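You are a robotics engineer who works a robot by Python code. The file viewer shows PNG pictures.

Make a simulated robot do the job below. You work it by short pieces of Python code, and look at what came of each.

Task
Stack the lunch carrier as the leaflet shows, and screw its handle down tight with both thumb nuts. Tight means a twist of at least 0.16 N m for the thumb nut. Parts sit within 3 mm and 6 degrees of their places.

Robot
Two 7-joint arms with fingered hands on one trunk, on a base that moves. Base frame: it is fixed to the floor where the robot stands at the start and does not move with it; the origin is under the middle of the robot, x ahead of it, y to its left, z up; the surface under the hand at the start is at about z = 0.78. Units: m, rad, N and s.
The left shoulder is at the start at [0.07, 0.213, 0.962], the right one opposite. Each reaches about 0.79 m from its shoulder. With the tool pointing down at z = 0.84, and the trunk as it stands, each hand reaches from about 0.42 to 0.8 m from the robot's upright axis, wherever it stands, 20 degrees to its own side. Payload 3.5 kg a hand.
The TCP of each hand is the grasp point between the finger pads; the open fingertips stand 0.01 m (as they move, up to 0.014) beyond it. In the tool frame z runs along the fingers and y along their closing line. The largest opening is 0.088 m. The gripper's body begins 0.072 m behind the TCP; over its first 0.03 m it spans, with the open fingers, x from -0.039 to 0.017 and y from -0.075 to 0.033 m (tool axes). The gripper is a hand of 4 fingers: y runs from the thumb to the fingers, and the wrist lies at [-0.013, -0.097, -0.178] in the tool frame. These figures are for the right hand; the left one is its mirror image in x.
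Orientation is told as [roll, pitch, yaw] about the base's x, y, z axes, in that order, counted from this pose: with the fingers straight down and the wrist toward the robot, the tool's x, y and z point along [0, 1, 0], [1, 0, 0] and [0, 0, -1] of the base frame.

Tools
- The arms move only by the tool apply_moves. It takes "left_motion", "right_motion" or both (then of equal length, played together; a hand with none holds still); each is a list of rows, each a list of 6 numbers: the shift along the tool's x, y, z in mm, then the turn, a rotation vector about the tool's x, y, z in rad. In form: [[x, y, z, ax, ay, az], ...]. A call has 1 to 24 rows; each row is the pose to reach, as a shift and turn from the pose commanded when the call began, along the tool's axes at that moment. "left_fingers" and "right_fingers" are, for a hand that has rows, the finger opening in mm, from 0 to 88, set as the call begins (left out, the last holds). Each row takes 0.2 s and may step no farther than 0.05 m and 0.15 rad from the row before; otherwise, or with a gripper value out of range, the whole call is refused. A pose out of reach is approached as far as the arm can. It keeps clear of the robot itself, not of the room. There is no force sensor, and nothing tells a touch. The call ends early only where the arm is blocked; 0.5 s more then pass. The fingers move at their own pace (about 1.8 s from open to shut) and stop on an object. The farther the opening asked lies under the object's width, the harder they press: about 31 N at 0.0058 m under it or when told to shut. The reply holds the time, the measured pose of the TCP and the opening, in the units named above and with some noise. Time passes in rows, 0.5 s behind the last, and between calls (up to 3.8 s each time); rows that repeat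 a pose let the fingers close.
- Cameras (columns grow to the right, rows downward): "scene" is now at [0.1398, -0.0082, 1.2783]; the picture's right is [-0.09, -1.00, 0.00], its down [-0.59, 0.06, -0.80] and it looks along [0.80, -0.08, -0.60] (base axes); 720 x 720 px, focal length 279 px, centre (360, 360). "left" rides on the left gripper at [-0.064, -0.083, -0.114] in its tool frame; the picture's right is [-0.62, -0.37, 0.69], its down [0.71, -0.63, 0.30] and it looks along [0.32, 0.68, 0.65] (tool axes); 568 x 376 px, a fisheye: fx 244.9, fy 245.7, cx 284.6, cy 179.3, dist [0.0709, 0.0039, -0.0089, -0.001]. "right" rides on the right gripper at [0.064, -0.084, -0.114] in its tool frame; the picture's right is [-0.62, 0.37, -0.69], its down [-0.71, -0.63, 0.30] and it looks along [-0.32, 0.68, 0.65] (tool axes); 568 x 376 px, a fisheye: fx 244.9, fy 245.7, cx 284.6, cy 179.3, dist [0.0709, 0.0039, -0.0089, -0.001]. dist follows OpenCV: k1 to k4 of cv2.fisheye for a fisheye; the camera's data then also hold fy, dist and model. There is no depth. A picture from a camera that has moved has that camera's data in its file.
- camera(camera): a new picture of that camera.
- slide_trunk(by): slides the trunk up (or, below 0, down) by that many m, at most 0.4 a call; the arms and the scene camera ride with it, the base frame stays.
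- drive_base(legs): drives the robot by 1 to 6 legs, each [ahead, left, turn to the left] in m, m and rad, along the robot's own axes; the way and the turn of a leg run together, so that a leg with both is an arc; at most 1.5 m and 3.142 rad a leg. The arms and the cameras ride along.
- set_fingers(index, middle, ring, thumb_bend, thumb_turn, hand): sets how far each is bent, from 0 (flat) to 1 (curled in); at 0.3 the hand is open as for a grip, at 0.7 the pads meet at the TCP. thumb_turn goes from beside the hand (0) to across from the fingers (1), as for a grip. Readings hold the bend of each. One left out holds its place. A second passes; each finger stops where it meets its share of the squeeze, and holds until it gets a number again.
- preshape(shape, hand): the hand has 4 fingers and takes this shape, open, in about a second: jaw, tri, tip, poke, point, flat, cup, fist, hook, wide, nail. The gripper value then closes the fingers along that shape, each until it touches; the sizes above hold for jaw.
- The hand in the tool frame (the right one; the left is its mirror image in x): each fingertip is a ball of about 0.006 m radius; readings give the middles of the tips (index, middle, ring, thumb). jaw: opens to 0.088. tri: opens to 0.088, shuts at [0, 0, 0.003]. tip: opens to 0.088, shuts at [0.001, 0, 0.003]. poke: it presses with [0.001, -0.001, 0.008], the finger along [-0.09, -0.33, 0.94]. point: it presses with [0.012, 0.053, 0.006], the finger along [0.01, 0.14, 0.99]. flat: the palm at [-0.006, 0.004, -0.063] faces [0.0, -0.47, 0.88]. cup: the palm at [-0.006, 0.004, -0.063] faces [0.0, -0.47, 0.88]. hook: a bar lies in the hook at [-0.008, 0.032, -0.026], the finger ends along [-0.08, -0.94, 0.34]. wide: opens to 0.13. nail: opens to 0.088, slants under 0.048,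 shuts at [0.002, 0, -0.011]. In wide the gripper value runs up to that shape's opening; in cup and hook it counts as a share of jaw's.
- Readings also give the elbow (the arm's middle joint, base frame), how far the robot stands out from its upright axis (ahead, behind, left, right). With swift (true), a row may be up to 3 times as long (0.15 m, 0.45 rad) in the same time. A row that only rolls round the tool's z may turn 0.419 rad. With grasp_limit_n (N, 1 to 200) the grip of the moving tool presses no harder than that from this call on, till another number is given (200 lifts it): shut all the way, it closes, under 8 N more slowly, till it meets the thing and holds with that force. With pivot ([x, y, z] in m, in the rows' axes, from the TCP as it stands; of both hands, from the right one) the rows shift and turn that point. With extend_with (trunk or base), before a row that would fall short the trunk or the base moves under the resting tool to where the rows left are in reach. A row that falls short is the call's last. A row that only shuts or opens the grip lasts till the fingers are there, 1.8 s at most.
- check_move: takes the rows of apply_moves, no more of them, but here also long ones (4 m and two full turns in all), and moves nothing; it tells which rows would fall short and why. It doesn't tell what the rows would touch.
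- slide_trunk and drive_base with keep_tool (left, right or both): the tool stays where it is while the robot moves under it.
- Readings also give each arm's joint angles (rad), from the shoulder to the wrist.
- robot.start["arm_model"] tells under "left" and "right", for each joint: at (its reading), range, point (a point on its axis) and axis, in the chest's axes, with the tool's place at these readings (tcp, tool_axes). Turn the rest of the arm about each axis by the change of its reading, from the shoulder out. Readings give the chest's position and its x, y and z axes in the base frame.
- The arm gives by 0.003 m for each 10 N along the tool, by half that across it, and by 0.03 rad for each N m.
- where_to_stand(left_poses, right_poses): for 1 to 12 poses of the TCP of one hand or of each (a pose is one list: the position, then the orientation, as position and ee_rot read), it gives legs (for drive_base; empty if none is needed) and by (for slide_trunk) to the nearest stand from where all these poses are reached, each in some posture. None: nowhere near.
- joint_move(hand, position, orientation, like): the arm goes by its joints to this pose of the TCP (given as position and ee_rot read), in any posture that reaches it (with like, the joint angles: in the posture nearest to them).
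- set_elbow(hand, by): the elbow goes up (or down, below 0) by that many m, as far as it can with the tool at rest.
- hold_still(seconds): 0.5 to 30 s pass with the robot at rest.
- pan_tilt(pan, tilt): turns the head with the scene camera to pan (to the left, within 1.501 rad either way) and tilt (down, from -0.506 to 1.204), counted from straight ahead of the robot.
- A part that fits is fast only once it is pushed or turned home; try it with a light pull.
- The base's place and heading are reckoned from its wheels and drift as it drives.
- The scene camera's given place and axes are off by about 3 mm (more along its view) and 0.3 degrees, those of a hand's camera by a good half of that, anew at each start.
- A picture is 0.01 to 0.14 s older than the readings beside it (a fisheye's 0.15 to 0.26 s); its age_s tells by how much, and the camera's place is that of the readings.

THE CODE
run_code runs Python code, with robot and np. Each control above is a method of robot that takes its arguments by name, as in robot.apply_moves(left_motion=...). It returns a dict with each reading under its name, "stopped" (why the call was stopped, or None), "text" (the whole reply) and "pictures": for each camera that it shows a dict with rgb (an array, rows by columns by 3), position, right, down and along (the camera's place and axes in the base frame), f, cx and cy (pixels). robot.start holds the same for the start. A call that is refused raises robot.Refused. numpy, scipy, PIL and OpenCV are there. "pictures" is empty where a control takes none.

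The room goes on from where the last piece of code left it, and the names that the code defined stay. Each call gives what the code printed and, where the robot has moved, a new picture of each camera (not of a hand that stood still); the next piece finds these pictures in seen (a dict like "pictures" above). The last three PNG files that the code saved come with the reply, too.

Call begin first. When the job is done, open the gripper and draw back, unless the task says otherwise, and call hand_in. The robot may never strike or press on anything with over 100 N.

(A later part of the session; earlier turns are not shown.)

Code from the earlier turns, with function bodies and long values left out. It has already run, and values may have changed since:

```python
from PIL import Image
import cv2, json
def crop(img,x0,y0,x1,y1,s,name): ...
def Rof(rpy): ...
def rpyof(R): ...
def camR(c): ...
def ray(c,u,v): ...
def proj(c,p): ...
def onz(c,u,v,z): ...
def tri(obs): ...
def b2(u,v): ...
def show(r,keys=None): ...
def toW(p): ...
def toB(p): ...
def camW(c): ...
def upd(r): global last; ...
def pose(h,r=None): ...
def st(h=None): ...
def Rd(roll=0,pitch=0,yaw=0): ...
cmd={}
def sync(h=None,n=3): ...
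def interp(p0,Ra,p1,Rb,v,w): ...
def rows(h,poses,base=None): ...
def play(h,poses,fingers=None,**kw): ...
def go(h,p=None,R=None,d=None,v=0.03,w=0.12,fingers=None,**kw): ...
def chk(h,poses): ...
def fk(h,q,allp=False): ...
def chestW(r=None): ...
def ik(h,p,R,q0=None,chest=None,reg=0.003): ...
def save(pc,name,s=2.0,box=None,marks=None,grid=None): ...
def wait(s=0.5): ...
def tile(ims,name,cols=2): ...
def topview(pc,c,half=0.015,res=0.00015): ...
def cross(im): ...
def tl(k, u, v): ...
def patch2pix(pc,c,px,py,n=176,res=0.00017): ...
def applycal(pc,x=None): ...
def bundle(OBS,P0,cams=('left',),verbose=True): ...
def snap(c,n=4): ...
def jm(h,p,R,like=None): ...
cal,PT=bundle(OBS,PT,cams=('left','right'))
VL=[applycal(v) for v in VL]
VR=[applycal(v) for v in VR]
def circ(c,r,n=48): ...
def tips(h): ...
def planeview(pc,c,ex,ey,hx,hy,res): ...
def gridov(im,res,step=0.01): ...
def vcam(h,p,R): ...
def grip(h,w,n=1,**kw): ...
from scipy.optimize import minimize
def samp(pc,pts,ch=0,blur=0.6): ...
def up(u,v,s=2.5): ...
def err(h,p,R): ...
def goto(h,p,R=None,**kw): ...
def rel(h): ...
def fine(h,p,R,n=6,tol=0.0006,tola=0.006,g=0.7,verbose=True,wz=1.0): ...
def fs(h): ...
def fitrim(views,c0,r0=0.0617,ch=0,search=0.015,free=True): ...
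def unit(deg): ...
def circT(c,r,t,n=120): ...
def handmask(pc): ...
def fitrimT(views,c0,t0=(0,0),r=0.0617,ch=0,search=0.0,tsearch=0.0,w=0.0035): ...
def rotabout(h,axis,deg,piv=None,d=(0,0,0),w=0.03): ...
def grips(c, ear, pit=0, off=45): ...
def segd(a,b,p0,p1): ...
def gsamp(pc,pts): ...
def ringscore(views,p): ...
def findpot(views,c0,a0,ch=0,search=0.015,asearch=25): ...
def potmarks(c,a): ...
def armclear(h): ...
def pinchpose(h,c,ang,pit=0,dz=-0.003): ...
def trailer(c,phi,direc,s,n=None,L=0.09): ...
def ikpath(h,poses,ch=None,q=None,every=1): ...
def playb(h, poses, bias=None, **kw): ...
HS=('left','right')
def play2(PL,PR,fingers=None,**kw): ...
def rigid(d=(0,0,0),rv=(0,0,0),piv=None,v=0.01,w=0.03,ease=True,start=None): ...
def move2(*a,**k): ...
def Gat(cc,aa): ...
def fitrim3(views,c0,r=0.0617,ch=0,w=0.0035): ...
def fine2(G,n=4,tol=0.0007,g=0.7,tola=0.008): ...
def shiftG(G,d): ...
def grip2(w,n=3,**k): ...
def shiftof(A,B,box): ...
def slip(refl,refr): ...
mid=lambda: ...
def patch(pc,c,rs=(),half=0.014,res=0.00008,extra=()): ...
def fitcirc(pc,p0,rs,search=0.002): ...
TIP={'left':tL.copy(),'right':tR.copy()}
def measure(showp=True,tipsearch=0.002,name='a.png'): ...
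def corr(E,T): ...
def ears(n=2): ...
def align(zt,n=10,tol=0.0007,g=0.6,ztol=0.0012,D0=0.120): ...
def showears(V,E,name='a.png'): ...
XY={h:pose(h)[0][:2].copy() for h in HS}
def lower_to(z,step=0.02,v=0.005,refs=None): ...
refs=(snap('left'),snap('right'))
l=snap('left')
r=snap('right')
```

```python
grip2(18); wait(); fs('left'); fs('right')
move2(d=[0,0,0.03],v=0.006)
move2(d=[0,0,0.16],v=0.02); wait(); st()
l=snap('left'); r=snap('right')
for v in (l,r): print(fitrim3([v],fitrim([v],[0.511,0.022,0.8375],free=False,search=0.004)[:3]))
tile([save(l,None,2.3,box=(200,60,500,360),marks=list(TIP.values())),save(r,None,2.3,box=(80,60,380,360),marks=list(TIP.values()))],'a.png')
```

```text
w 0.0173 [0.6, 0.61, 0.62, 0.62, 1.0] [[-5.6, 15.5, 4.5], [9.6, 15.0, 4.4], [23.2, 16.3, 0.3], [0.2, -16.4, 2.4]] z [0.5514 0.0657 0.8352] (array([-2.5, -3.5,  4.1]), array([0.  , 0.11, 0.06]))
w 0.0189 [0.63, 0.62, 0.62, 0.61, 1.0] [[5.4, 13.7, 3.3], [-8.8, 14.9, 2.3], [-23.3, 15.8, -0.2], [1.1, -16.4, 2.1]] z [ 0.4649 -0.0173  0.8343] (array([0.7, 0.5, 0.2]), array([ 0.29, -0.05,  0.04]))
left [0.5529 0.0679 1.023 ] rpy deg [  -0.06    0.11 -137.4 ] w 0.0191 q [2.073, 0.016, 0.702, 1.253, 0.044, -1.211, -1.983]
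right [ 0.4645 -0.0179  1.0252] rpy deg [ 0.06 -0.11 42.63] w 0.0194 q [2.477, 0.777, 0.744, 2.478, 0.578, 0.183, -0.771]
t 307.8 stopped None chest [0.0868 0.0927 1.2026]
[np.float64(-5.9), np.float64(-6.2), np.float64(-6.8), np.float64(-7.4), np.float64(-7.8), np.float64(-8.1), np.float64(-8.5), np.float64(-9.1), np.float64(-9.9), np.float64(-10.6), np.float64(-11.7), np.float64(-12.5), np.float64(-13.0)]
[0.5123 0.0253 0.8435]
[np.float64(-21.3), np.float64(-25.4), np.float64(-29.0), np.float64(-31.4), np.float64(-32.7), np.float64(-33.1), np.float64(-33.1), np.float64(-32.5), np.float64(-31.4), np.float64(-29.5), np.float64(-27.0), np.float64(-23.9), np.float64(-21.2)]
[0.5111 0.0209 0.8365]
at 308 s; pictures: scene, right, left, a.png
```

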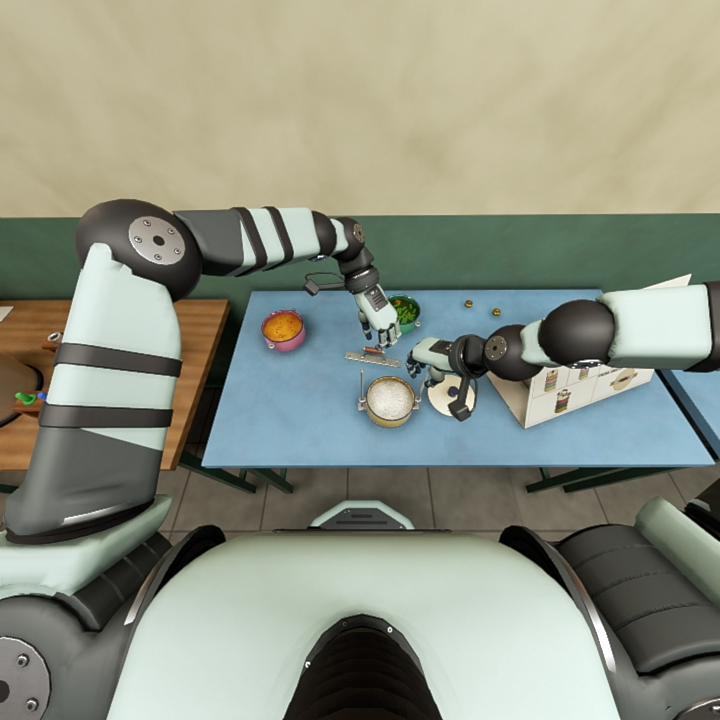

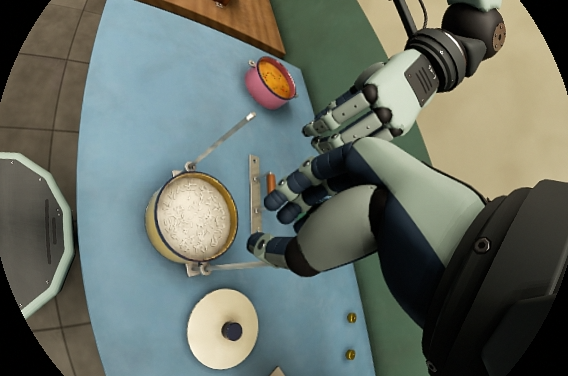

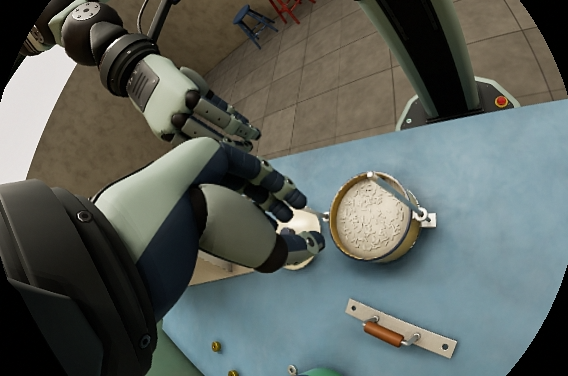

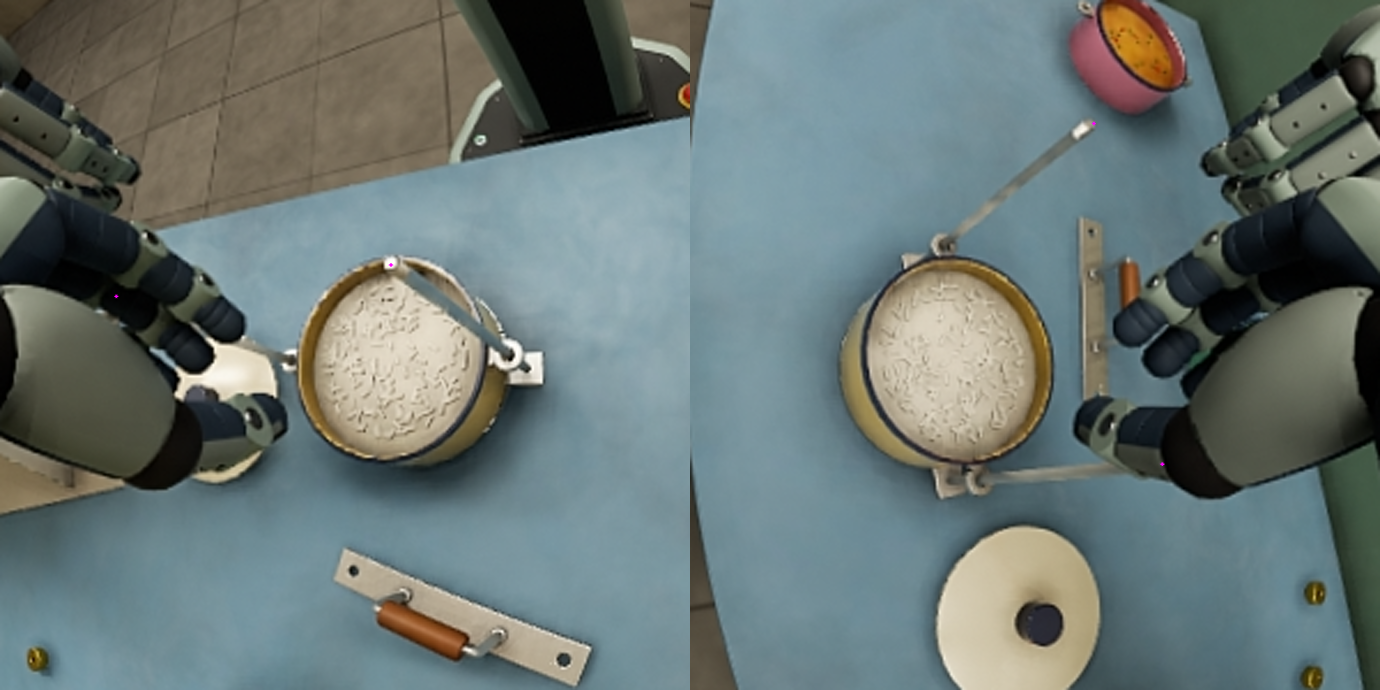

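```python
go('right',[0.46,-0.15,1.08],Rd(0,0,30),fingers=40)
go('left',[0.60,0.16,1.06],Rd(0,0,-80),fingers=44); go('left',[0.68,0.15,1.02],Rd(0,10,-20)); wait(); l1=snap('left')
go('left',[0.665,0.08,0.97],Rd(0,20,-12)); wait(); l2=snap('left'); st('left'); print(armclear('left'))
go('right',[0.60,-0.12,1.06],Rd(0,0,10)); wait(); r1=snap('right')
gc,ga=findpot([l1,r1],[0.812,-0.026],48,ch=1); print(gc,ga)
pc_,pa=findpot([l1,r1],[0.753,0.331],10,ch=0,asearch=60); print(pc_,pa)
save(l1,'a.png',2,marks=potmarks(gc,ga)+potmarks(pc_,pa),grid=50); save(l2,'b.png',2.5,grid=50,marks=[PT['h1'],PT['h2']]); save(r1,'c.png',2,marks=potmarks(gc,ga)+potmarks(pc_,pa),grid=50)
```

```text
left [0.6635 0.0788 0.9734] rpy deg [ -0.11  20.05 -12.09] w 0.0428 q [1.965, -0.162, 0.782, 1.026, 0.813, -0.49, -0.421]
t 315.9 stopped None chest [0.0864 0.0924 1.2034]
0.2
[ 0.7968 -0.0152  0.8345] 61.25
[0.7546 0.3363 0.8345] -19.25
at 318 s; pictures: scene, right, left, a.png, b.png, c.png
```

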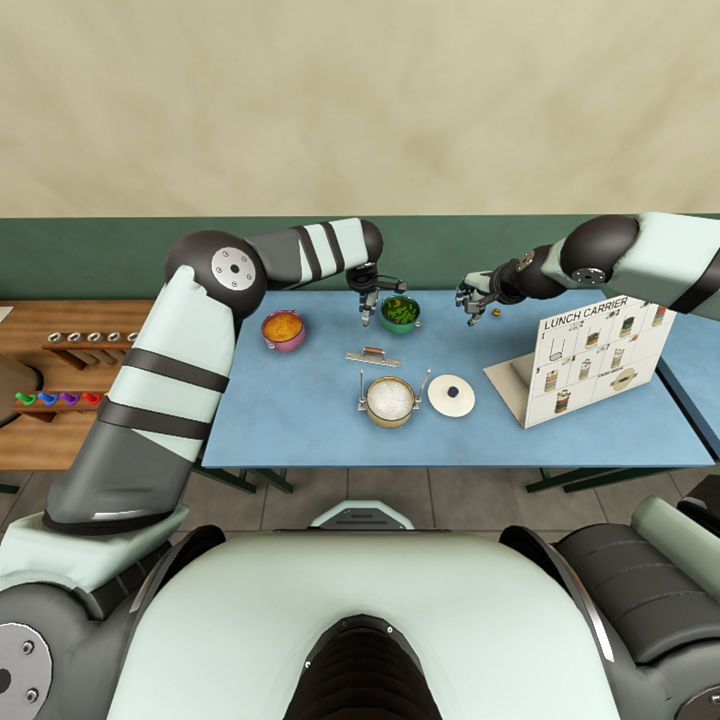

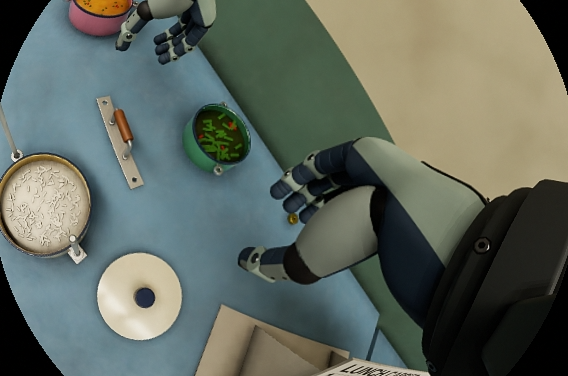

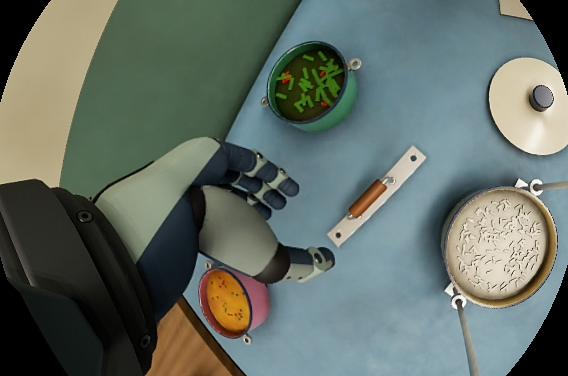

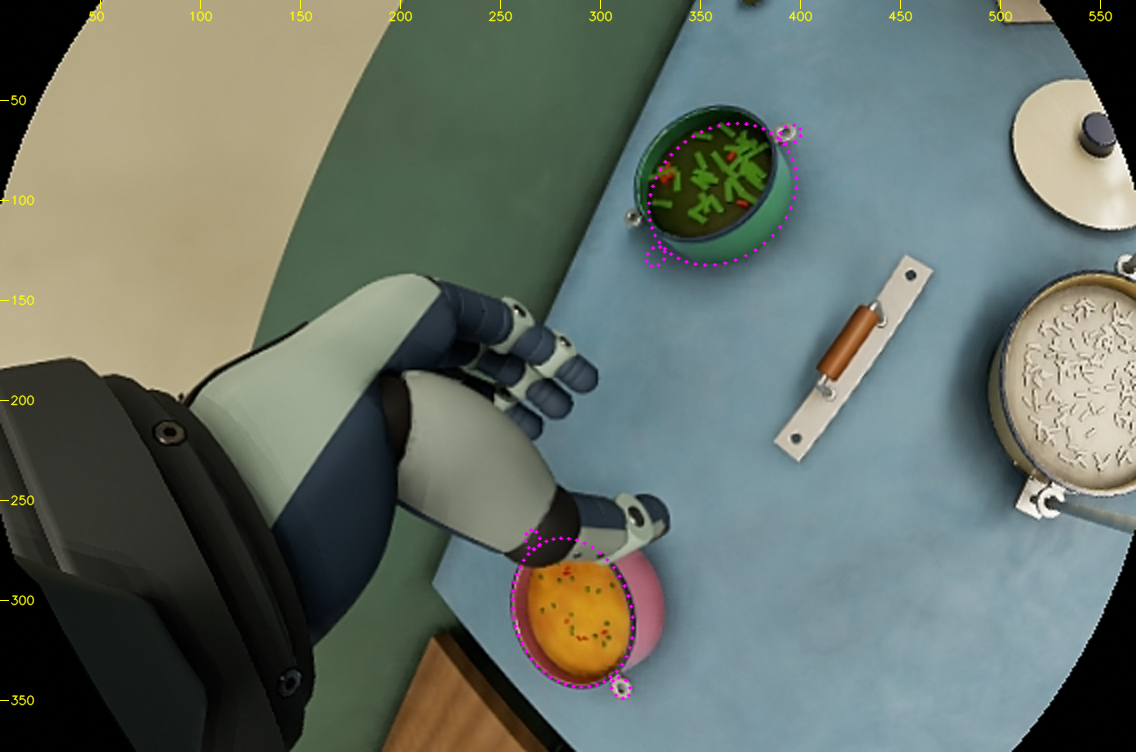

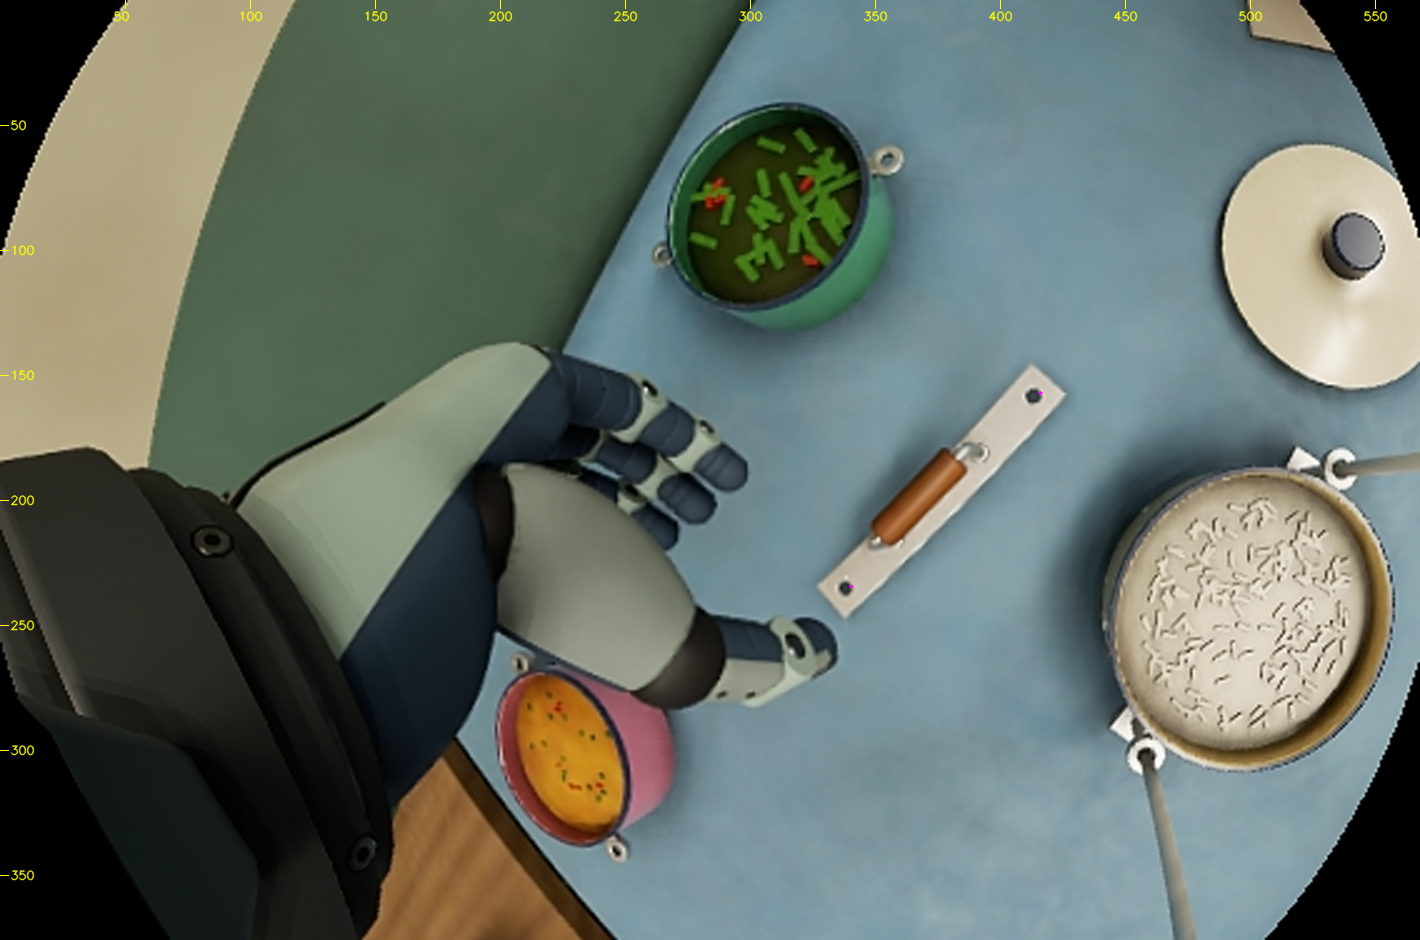

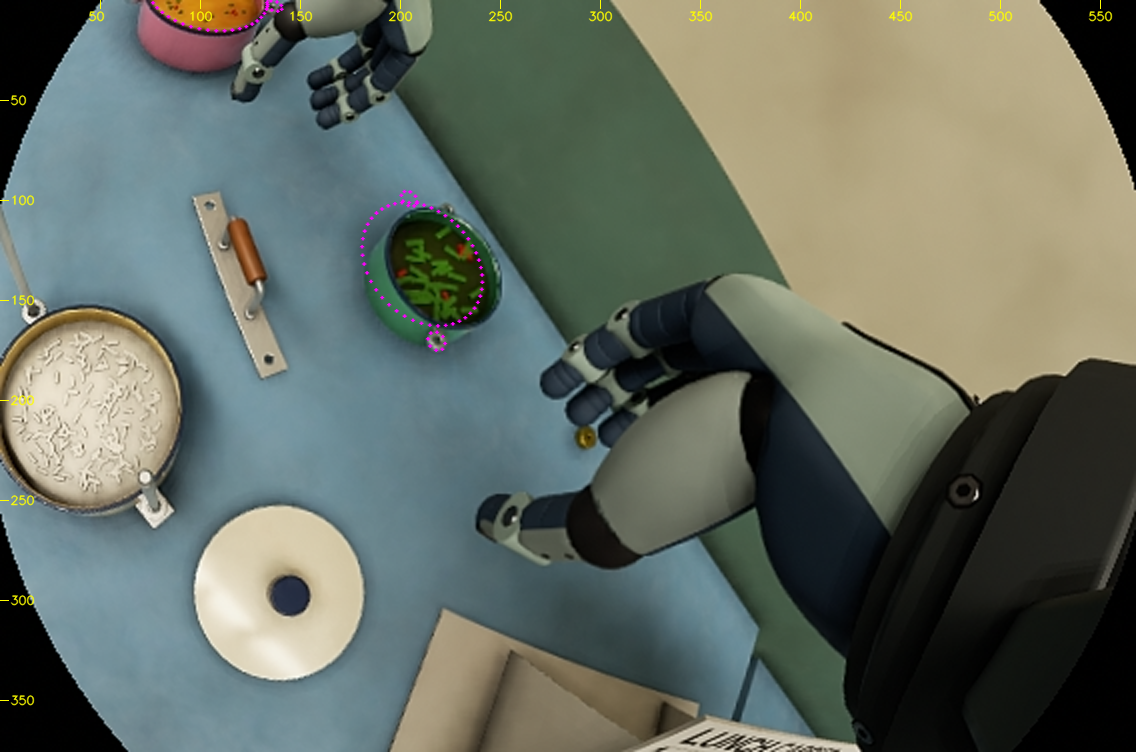

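```python
u2=lambda u,v:up(u,v,2)
g1=tri([(l1,*u2(786,132)),(l2,*up(888,159)),(r1,*u2(436,341))]); g2=tri([(l1,*u2(632,217)),(l2,*up(662,254)),(r1,*u2(448,209))]); print(g1,g2)
e1=onz(l2,*up(888,159),0.8256); e2=onz(l2,*up(662,254),0.8256); print(e1,e2,(e1+e2)/2,np.linalg.norm(e1-e2),np.degrees(np.arctan2(*(e2-e1)[1::-1])))
h1=tri([(l1,*u2(796,438)),(l2,*up(845,588)),(r1,*u2(210,204))]); h2=tri([(l1,*u2(910,275)),(l2,*up(1033,396)),(r1,*u2(268,359))]); print(h1,h2)
w=tri([(l1,*u2(848,342)),(l2,*up(918,497)),(r1,*u2(248,250))]); print(w)
hc=(h1[0]+h2[0])/2; hd=(h1[0]-h2[0]); hd[2]=0; hd/=np.linalg.norm(hd); print(hc,np.degrees(np.arctan2(hd[1],hd[0])))
Image.fromarray(gridov(planeview(VR[1],[0.6603,0.059,0.81],hd,[0,0,-1],0.1,0.035,0.00015),0.00015)).save('a.png')
```

```text
(array([ 0.7656, -0.0792,  0.8236]), [[0.2, 1.1], [1.1, -0.4], [1.0, -0.6]]) (array([0.8697, 0.0229, 0.8258]), [[0.4, 0.8], [0.4, -0.7], [0.5, -0.5]])
[ 0.7657 -0.0775  0.8256] [0.8701 0.0241 0.8256] [ 0.8179 -0.0267  0.8256] 0.14562312698084165 44.23023000052613
(array([0.6769, 0.1318, 0.7835]), [[0.0, 0.5], [0.5, -0.5], [0.2, -0.4]]) (array([ 0.6477, -0.0098,  0.7821]), [[0.3, 1.1], [0.8, -0.6], [0.7, -0.5]])
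(array([0.6622, 0.0606, 0.8319]), [[-0.1, 0.7], [0.8, -0.9], [0.1, -0.5]])
[0.6623 0.061  0.7828] 78.3480134475918
at 318 s; pictures: a.png
```

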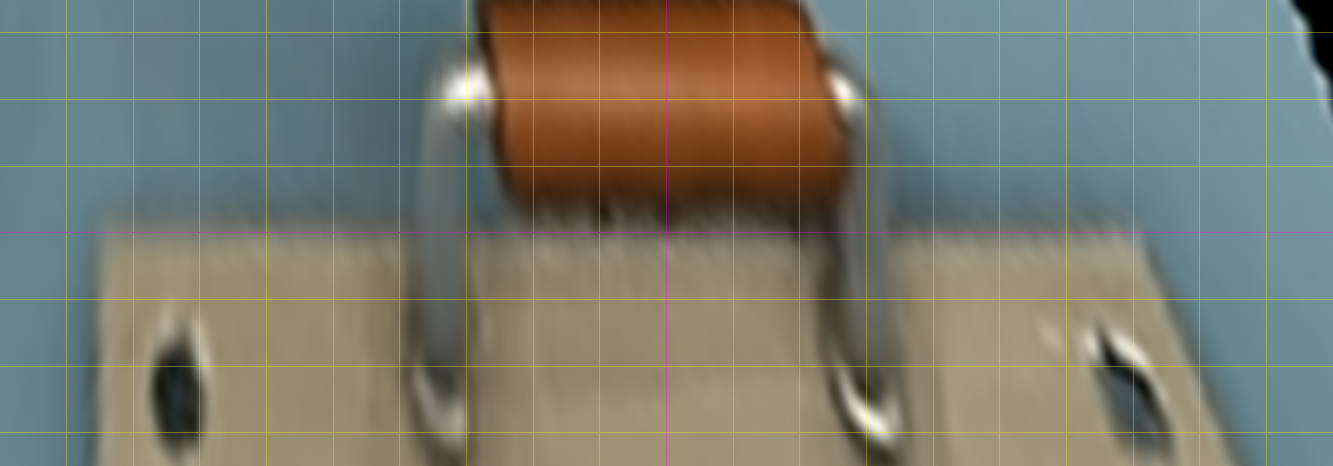

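```python
upd(robot.preshape(shape='tri',hand='left')); grip('left',40); fs('left')
Rh=Rd(0,20,-11.6); hp=np.array([0.6622,0.0608,0.831])-0.002*Rh[:,2]-0.002*Rh[:,0]
goto('left',hp+[0,0,0.045],Rh,v=0.015); print(armclear('left'))
l1=snap('left'); print(onz(l1,*proj(l1,h2[0]),0.784))
save(l1,'a.png',2.5,marks=[h1[0],h2[0],w[0]])
```

```text
w 0.0399 [0.52, 0.52, 0.95, 0.52, 1.0] [[-6.4, 24.9, 2.9], [6.8, 25.9, 2.9], [20.6, -6.2, -45.3], [0.1, -27.6, 3.2]] z [0.6637 0.079  0.9731] (array([-1.3, -1. ,  3.1]), array([-0.15,  0.09, -0.09]))
fine left 5 err mm [ 0.52 -0.99  0.78] deg [ 0.08 -0.13  0.11] bias mm [ 0.4  2.  -2.1]
0.149
[ 0.6474 -0.0097  0.784 ]
at 326 s; pictures: scene, left, a.png
```

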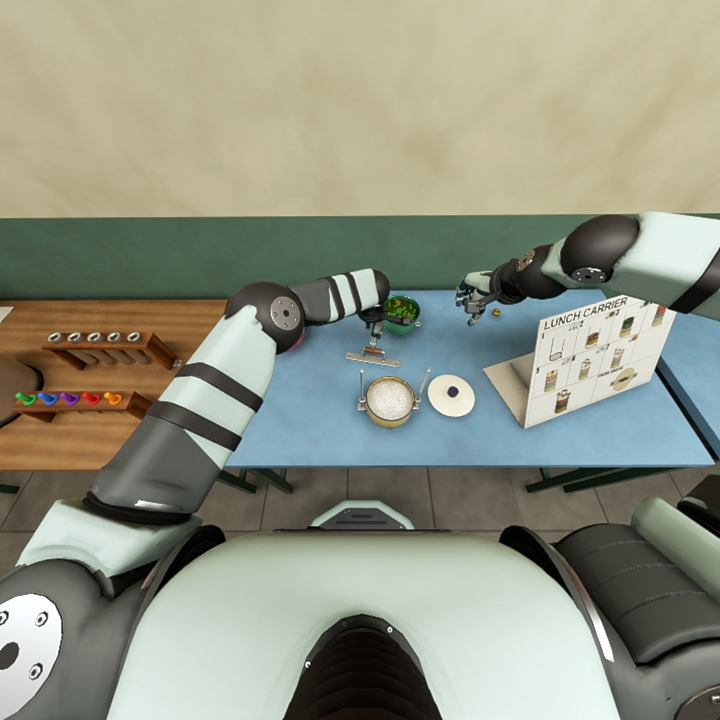

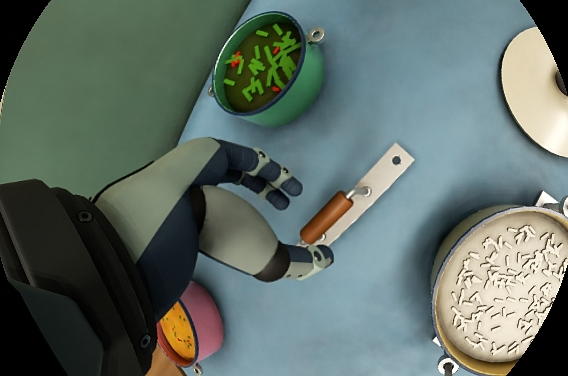

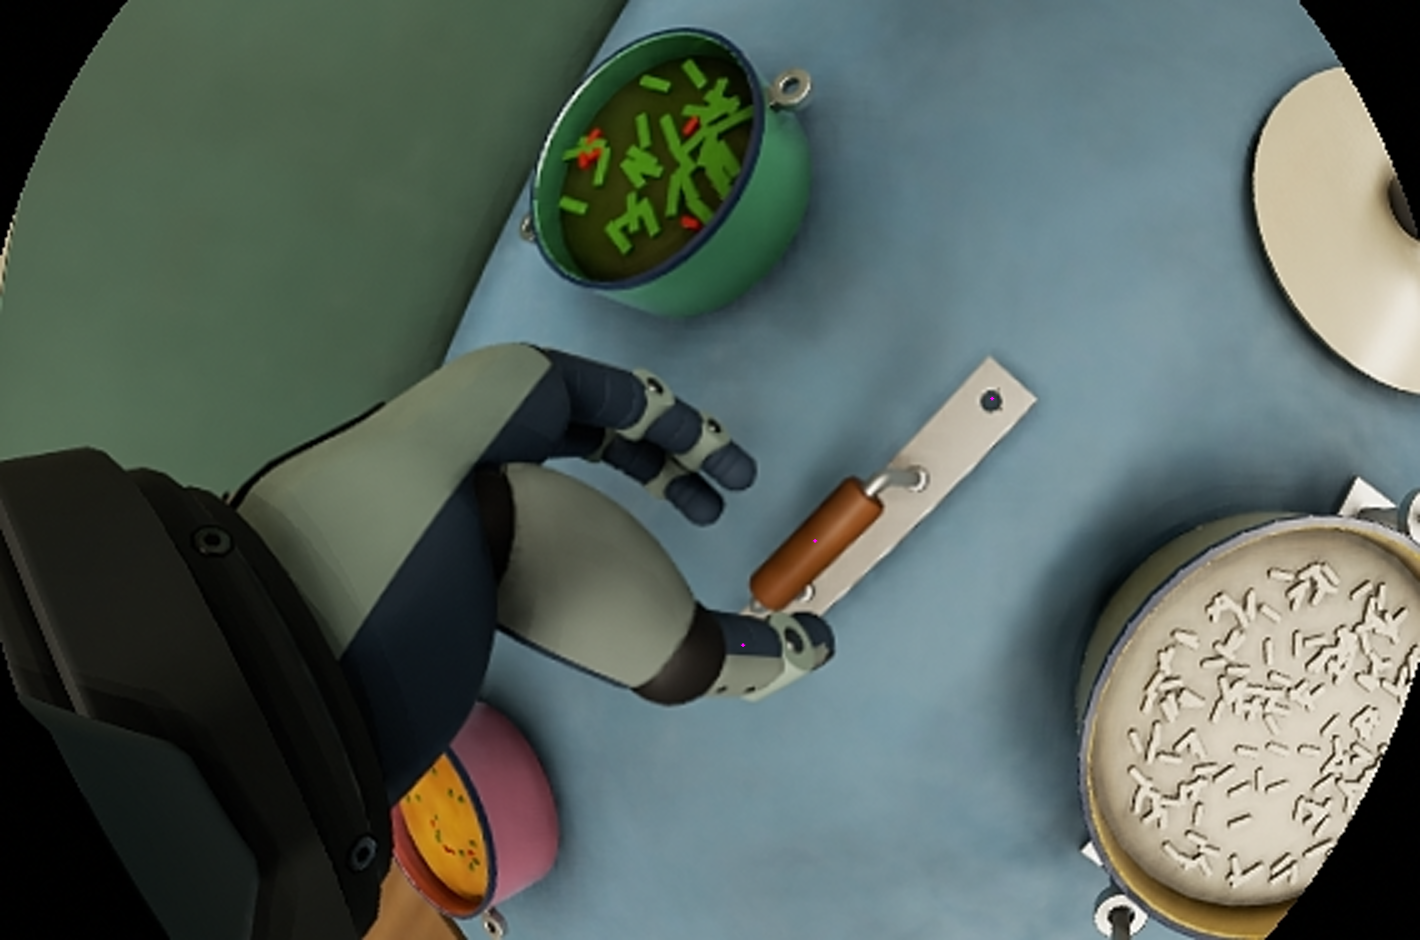

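```python
hp=np.array([0.6622,0.0608,0.831])-0.002*Rh[:,2]
go('left',d=[0,0.002,-0.044],v=0.01); fine('left',hp,Rh,n=3,tol=0.001)
grip('left',0,3,grasp_limit_n=20); wait(); fs('left'); l1=snap('left')
go('left',d=[0,0,0.07],v=0.01); wait(); fs('left'); l2=snap('left')
tile([save(l1,None,3,box=(220,90,450,300)),save(l2,None,3,box=(220,90,450,300))],'a.png')
```

```text
fine left 2 err mm [-0.29  0.71  0.08] deg [0.05 0.23 0.09] bias mm [ 1.4  0.7 -1.9]
w 0.0107 [0.65, 0.66, 1.0, 0.65, 1.0] [[-6.5, 11.2, 2.7], [7.9, 10.5, 3.0], [20.7, -5.2, -54.2], [-0.3, -11.7, 1.7]] z [0.6632 0.0602 0.8323] (array([-1.1, -1.2,  1.3]), array([-0.12, -0.22, -0.22]))
w 0.0106 [0.65, 0.66, 1.0, 0.65, 1.0] [[-6.5, 11.2, 2.7], [7.9, 10.5, 3.0], [21.3, -3.7, -55.2], [-0.3, -11.7, 1.7]] z [0.6639 0.0614 0.9014] (array([-0.4,  0.1,  0.4]), array([-0.14,  0.25, -0.24]))
at 335 s; pictures: scene, left, a.png
```

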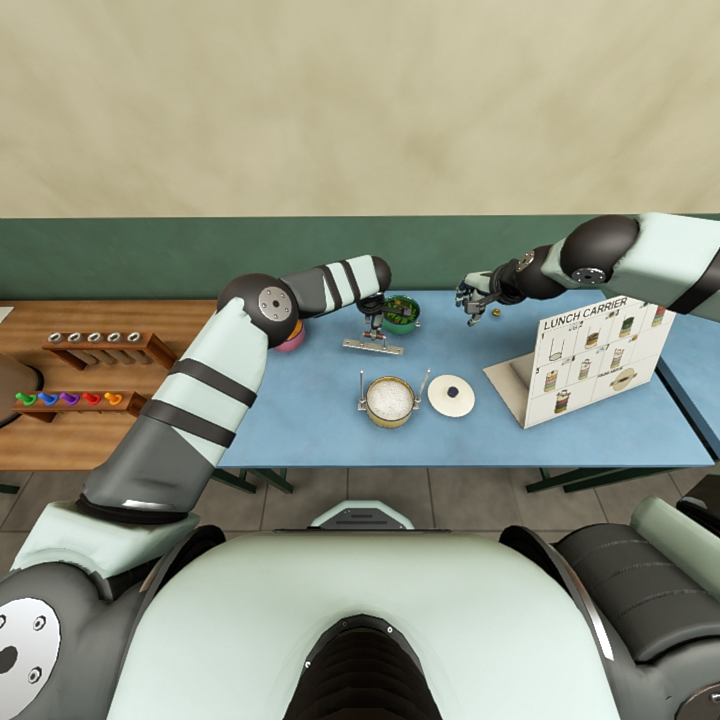

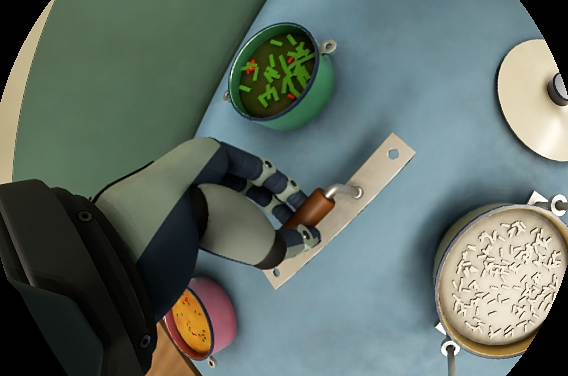

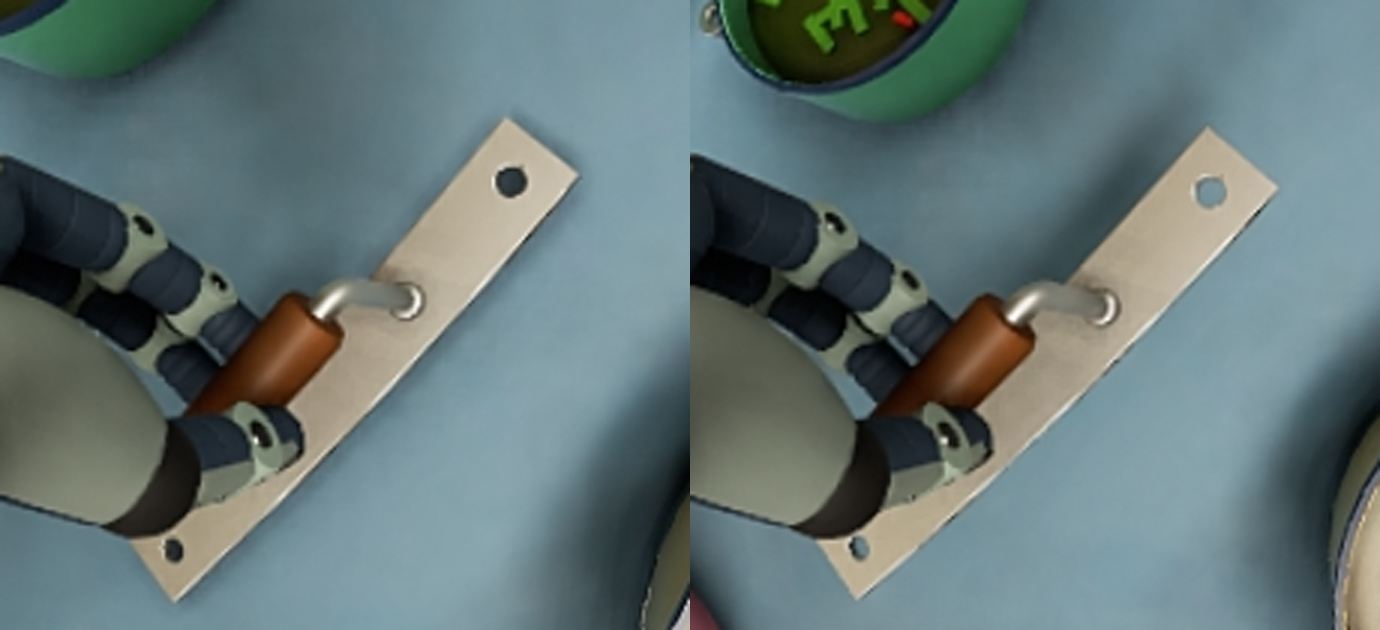

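```python
Rh2=Rd(0,20,-4)
go('left',[0.65,0.25,0.93],Rh,v=0.02)
print(chk('left',[(np.array([0.55,0.34,0.90]),Rh2),(np.array([0.41,0.345,0.87]),Rh2),(np.array([0.41,0.345,0.832]),Rh2)])[:300])
go('left',[0.55,0.34,0.90],Rh2,v=0.02); go('left',[0.41,0.345,0.86],Rh2,v=0.02); st('left')
fine('left',[0.41,0.345,0.86],Rh2,n=2,tol=0.001)
l1=snap('left'); tile([save(l2,None,3,box=(220,90,450,300)),save(l1,None,3,box=(220,90,450,300))],'a.png')
```

```text
every row is in reach
left fingertips at the last pose, as now bent (base frame): [[0.761, 0.334, 0.826], [0.768, 0.347, 0.826], [0.78, 0.355, 0.886], [0.747, 0.35, 0.834]]
left [0.4083 0.3445 0.8613] rpy deg [-0.17 20.05 -4.3 ] w 0.0107 q [2.129, 0.873, 0.415, 2.382, 0.679, 0.478, -0.476]
t 342.0 stopped None chest [0.0859 0.0945 1.202 ]
fine left 1 err mm [ 0.08  0.37 -0.8 ] deg [ 0.16 -0.07  0.24] bias mm [ 1.2  0.3 -0.9]
at 342 s; pictures: scene, left, a.png
```

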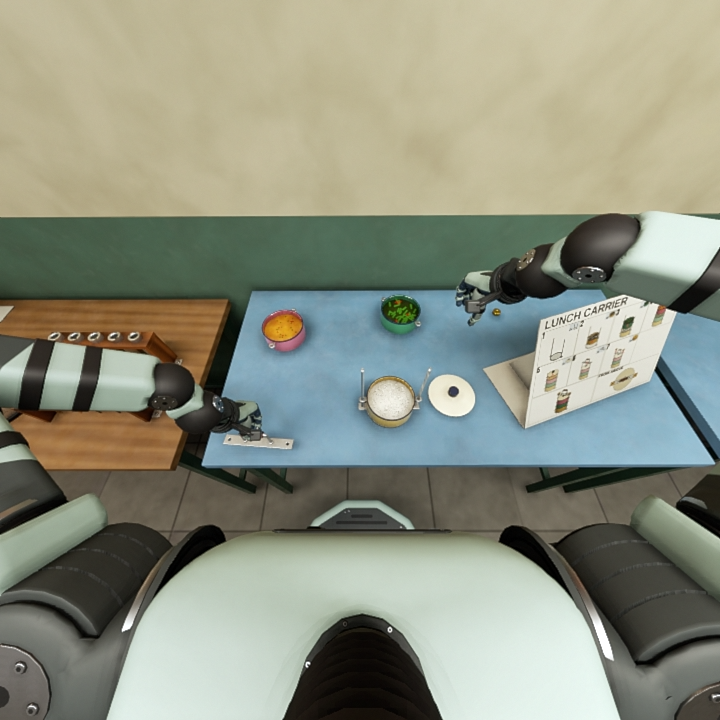

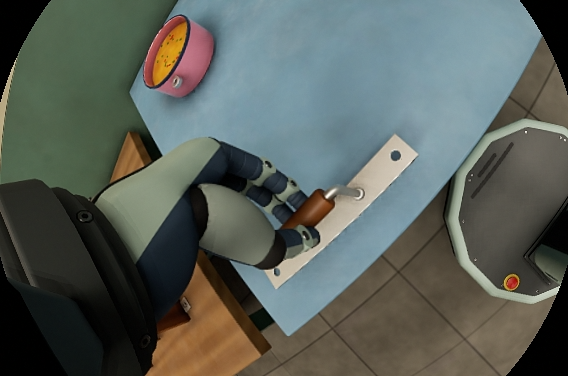

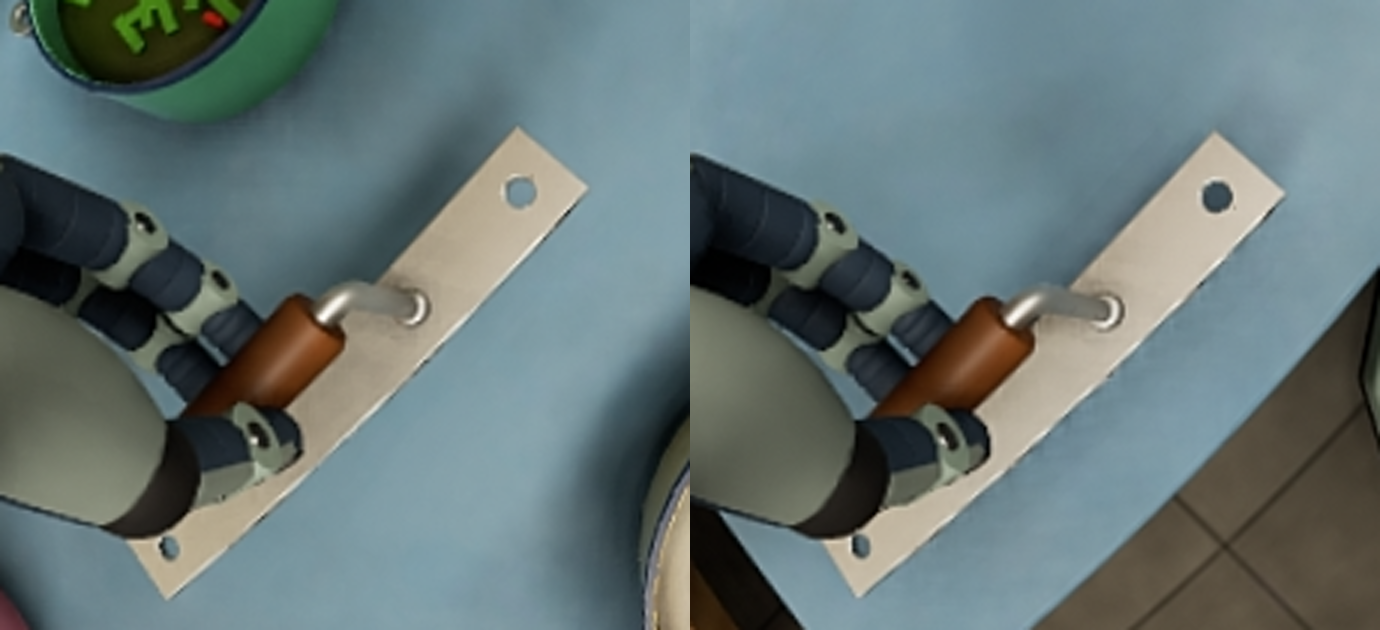

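```python
go('left',d=[0,0,-0.022],v=0.006); go('left',d=[0,0,-0.0075],v=0.002); wait(); fs('left')
grip('left',40,3,grasp_limit_n=200); go('left',d=[0,0,0.06],v=0.01)
l1=snap('left'); save(l1,'a.png',2)
go('left',[0.55,0.28,1.0],Rd(0,0,-50)); upd(robot.preshape(shape='jaw',hand='left')); grip('left',22)
go('right',[0.50,-0.14,1.12],Rd(0,0,10))
r=upd(robot.drive_base(legs=[[0.10,0,0]])); upd(robot.slide_trunk(by=-0.05)); sync(n=1); st()
```

```text
w 0.0113 [0.67, 0.67, 1.0, 0.65, 1.0] [[-6.5, 11.2, 2.7], [8.3, 10.0, 1.9], [21.3, -3.7, -55.2], [0.3, -11.3, 2.1]] z [0.4108 0.3448 0.8321] (array([-0.4, -0.5,  2.5]), array([-0.27,  0.11, -0.41]))
left [0.6526 0.2822 0.9507] rpy deg [ -0.11  -0.06 -49.9 ] w 0.0211 q [2.36, 0.904, 0.606, 2.075, 0.447, -0.129, -1.311]
right [ 0.6035 -0.1396  1.0714] rpy deg [0.23 0.   9.97] w 0.0371 q [2.735, 1.052, 0.908, 2.358, 1.155, -0.077, -0.471]
t 359.9 stopped None chest [0.1882 0.0953 1.154 ]
at 360 s; pictures: scene, right, left, a.png
```

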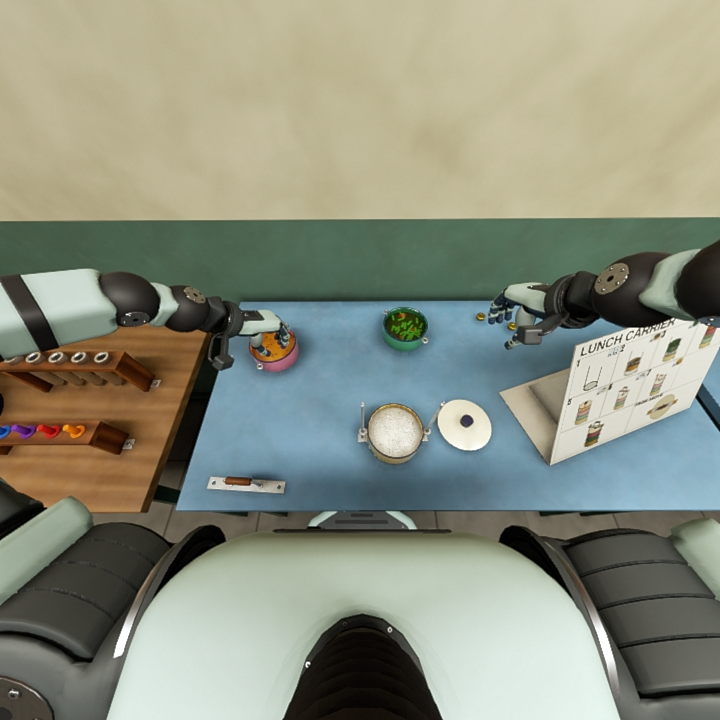

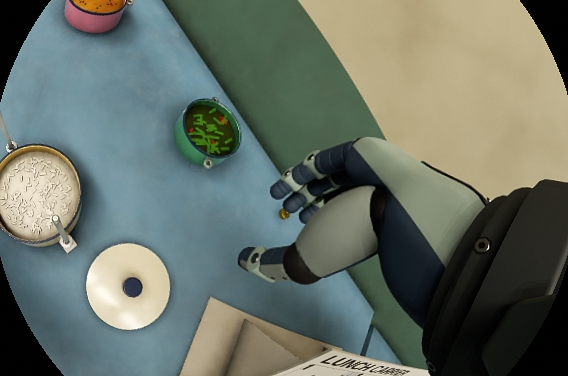

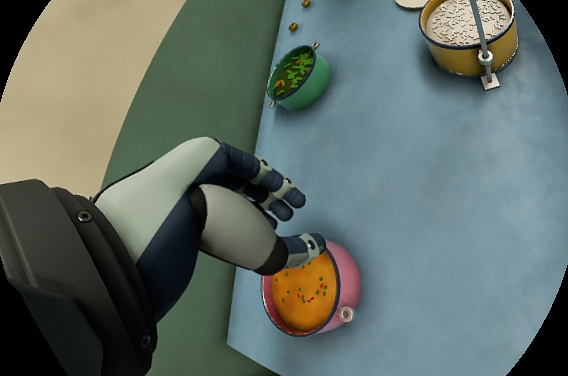

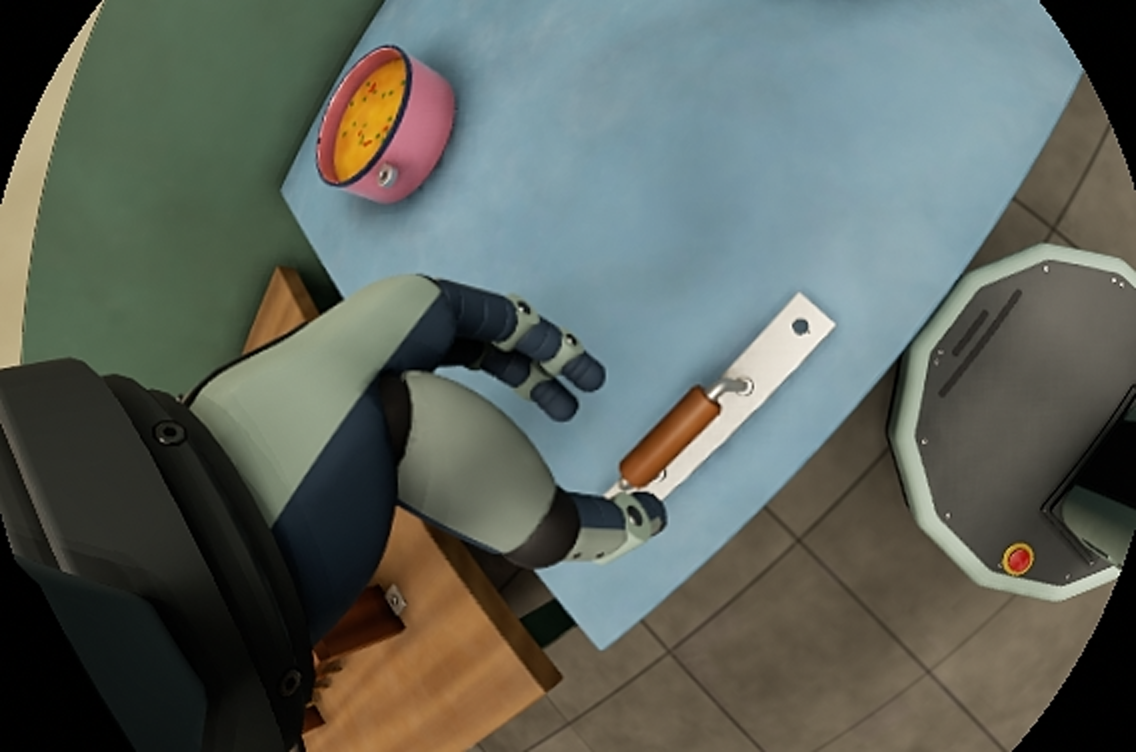

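```python
gc=np.array([0.818,-0.0267,0.8345]); ga=44.2; PH=112
p,R=pinchpose('left',gc,PH)
go('left',[0.74,0.12,0.95],R); go('left',[0.80,0.02,0.93],R,v=0.02); wait(); l1=snap('left'); print(armclear('left'))
go('left',p+[0,0,0.035],R,v=0.015); wait(); l2=snap('left'); st('left'); print(armclear('left'))
r1=snap('right')
def fitrim(views,c0,r0=0.0617,ch=0,search=0.015,free=False):
    def f(x):
        t=0
        for v in views:
            a=samp(v,circ(x[:3],x[3],120),ch); b=samp(v,circ(x[:3],x[3]+0.0035,120),ch); c=samp(v,circ(x[:3],x[3]-0.0035,120),ch)
            t+=np.nansum(np.clip(a-np.minimum(b,c),-60,5))/120
        return t
    g=np.arange(-search,search+1e-9,0.001)
    x0=min((np.r_[np.array(c0)+[a,b,0],r0] for a in g for b in g),key=f)
    k=4 if free else 2
    s=minimize(lambda y:f(np.r_[y,x0[k:]]),x0[:k],method='Nelder-Mead',options=dict(initial_simplex=np.vstack([x0[:k],x0[:k]+0.0007*np.eye(k)]),xatol=2e-5,fatol=1e-3))
    return np.r_[s.x,x0[k:]]
for v in (l1,l2): print(findpot([v],gc,ga,ch=1,search=0.008,asearch=10))
gc2,ga2=findpot([l2],gc,ga,ch=1,search=0.008,asearch=10)
def level(views,c,zs=np.arange(0.812,0.834,0.001),half=0.025):
    out=[]
    for z in zs:
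        A=[topview(v,[c[0],c[1],z],half,0.0005).astype(float) for v in views]; A=[a-cv2.GaussianBlur(a,(0,0),6) for a in A]
        out.append(np.corrcoef(A[0].ravel(),A[1].ravel())[0,1])
    return zs[int(np.argmax(out))],max(out)
print(level([l1,r1],gc2),level([l1,VL[5]],gc2))
tile([save(l1,None,3,box=(220,90,450,300),marks=potmarks(gc2,ga2)),save(l2,None,3,box=(220,90,450,300),marks=potmarks(gc2,ga2))],'a.png')
```

```text
0.259
left [0.7927 0.0279 0.8658] rpy deg [  0.    0.  -67.9] w 0.0211 q [1.728, -0.054, 0.766, 0.923, 0.199, -0.506, -1.246]
t 366.7 stopped None chest [0.1894 0.094  1.1537]
0.228
(array([ 0.8151, -0.0318,  0.8345]), np.float64(45.45))
(array([ 0.8254, -0.0257,  0.8345]), np.float64(39.2))
(np.float64(0.8230000000000001), np.float64(0.6445246227904833)) (np.float64(0.812), np.float64(0.45393676631668667))
at 367 s; pictures: scene, left, a.png
```

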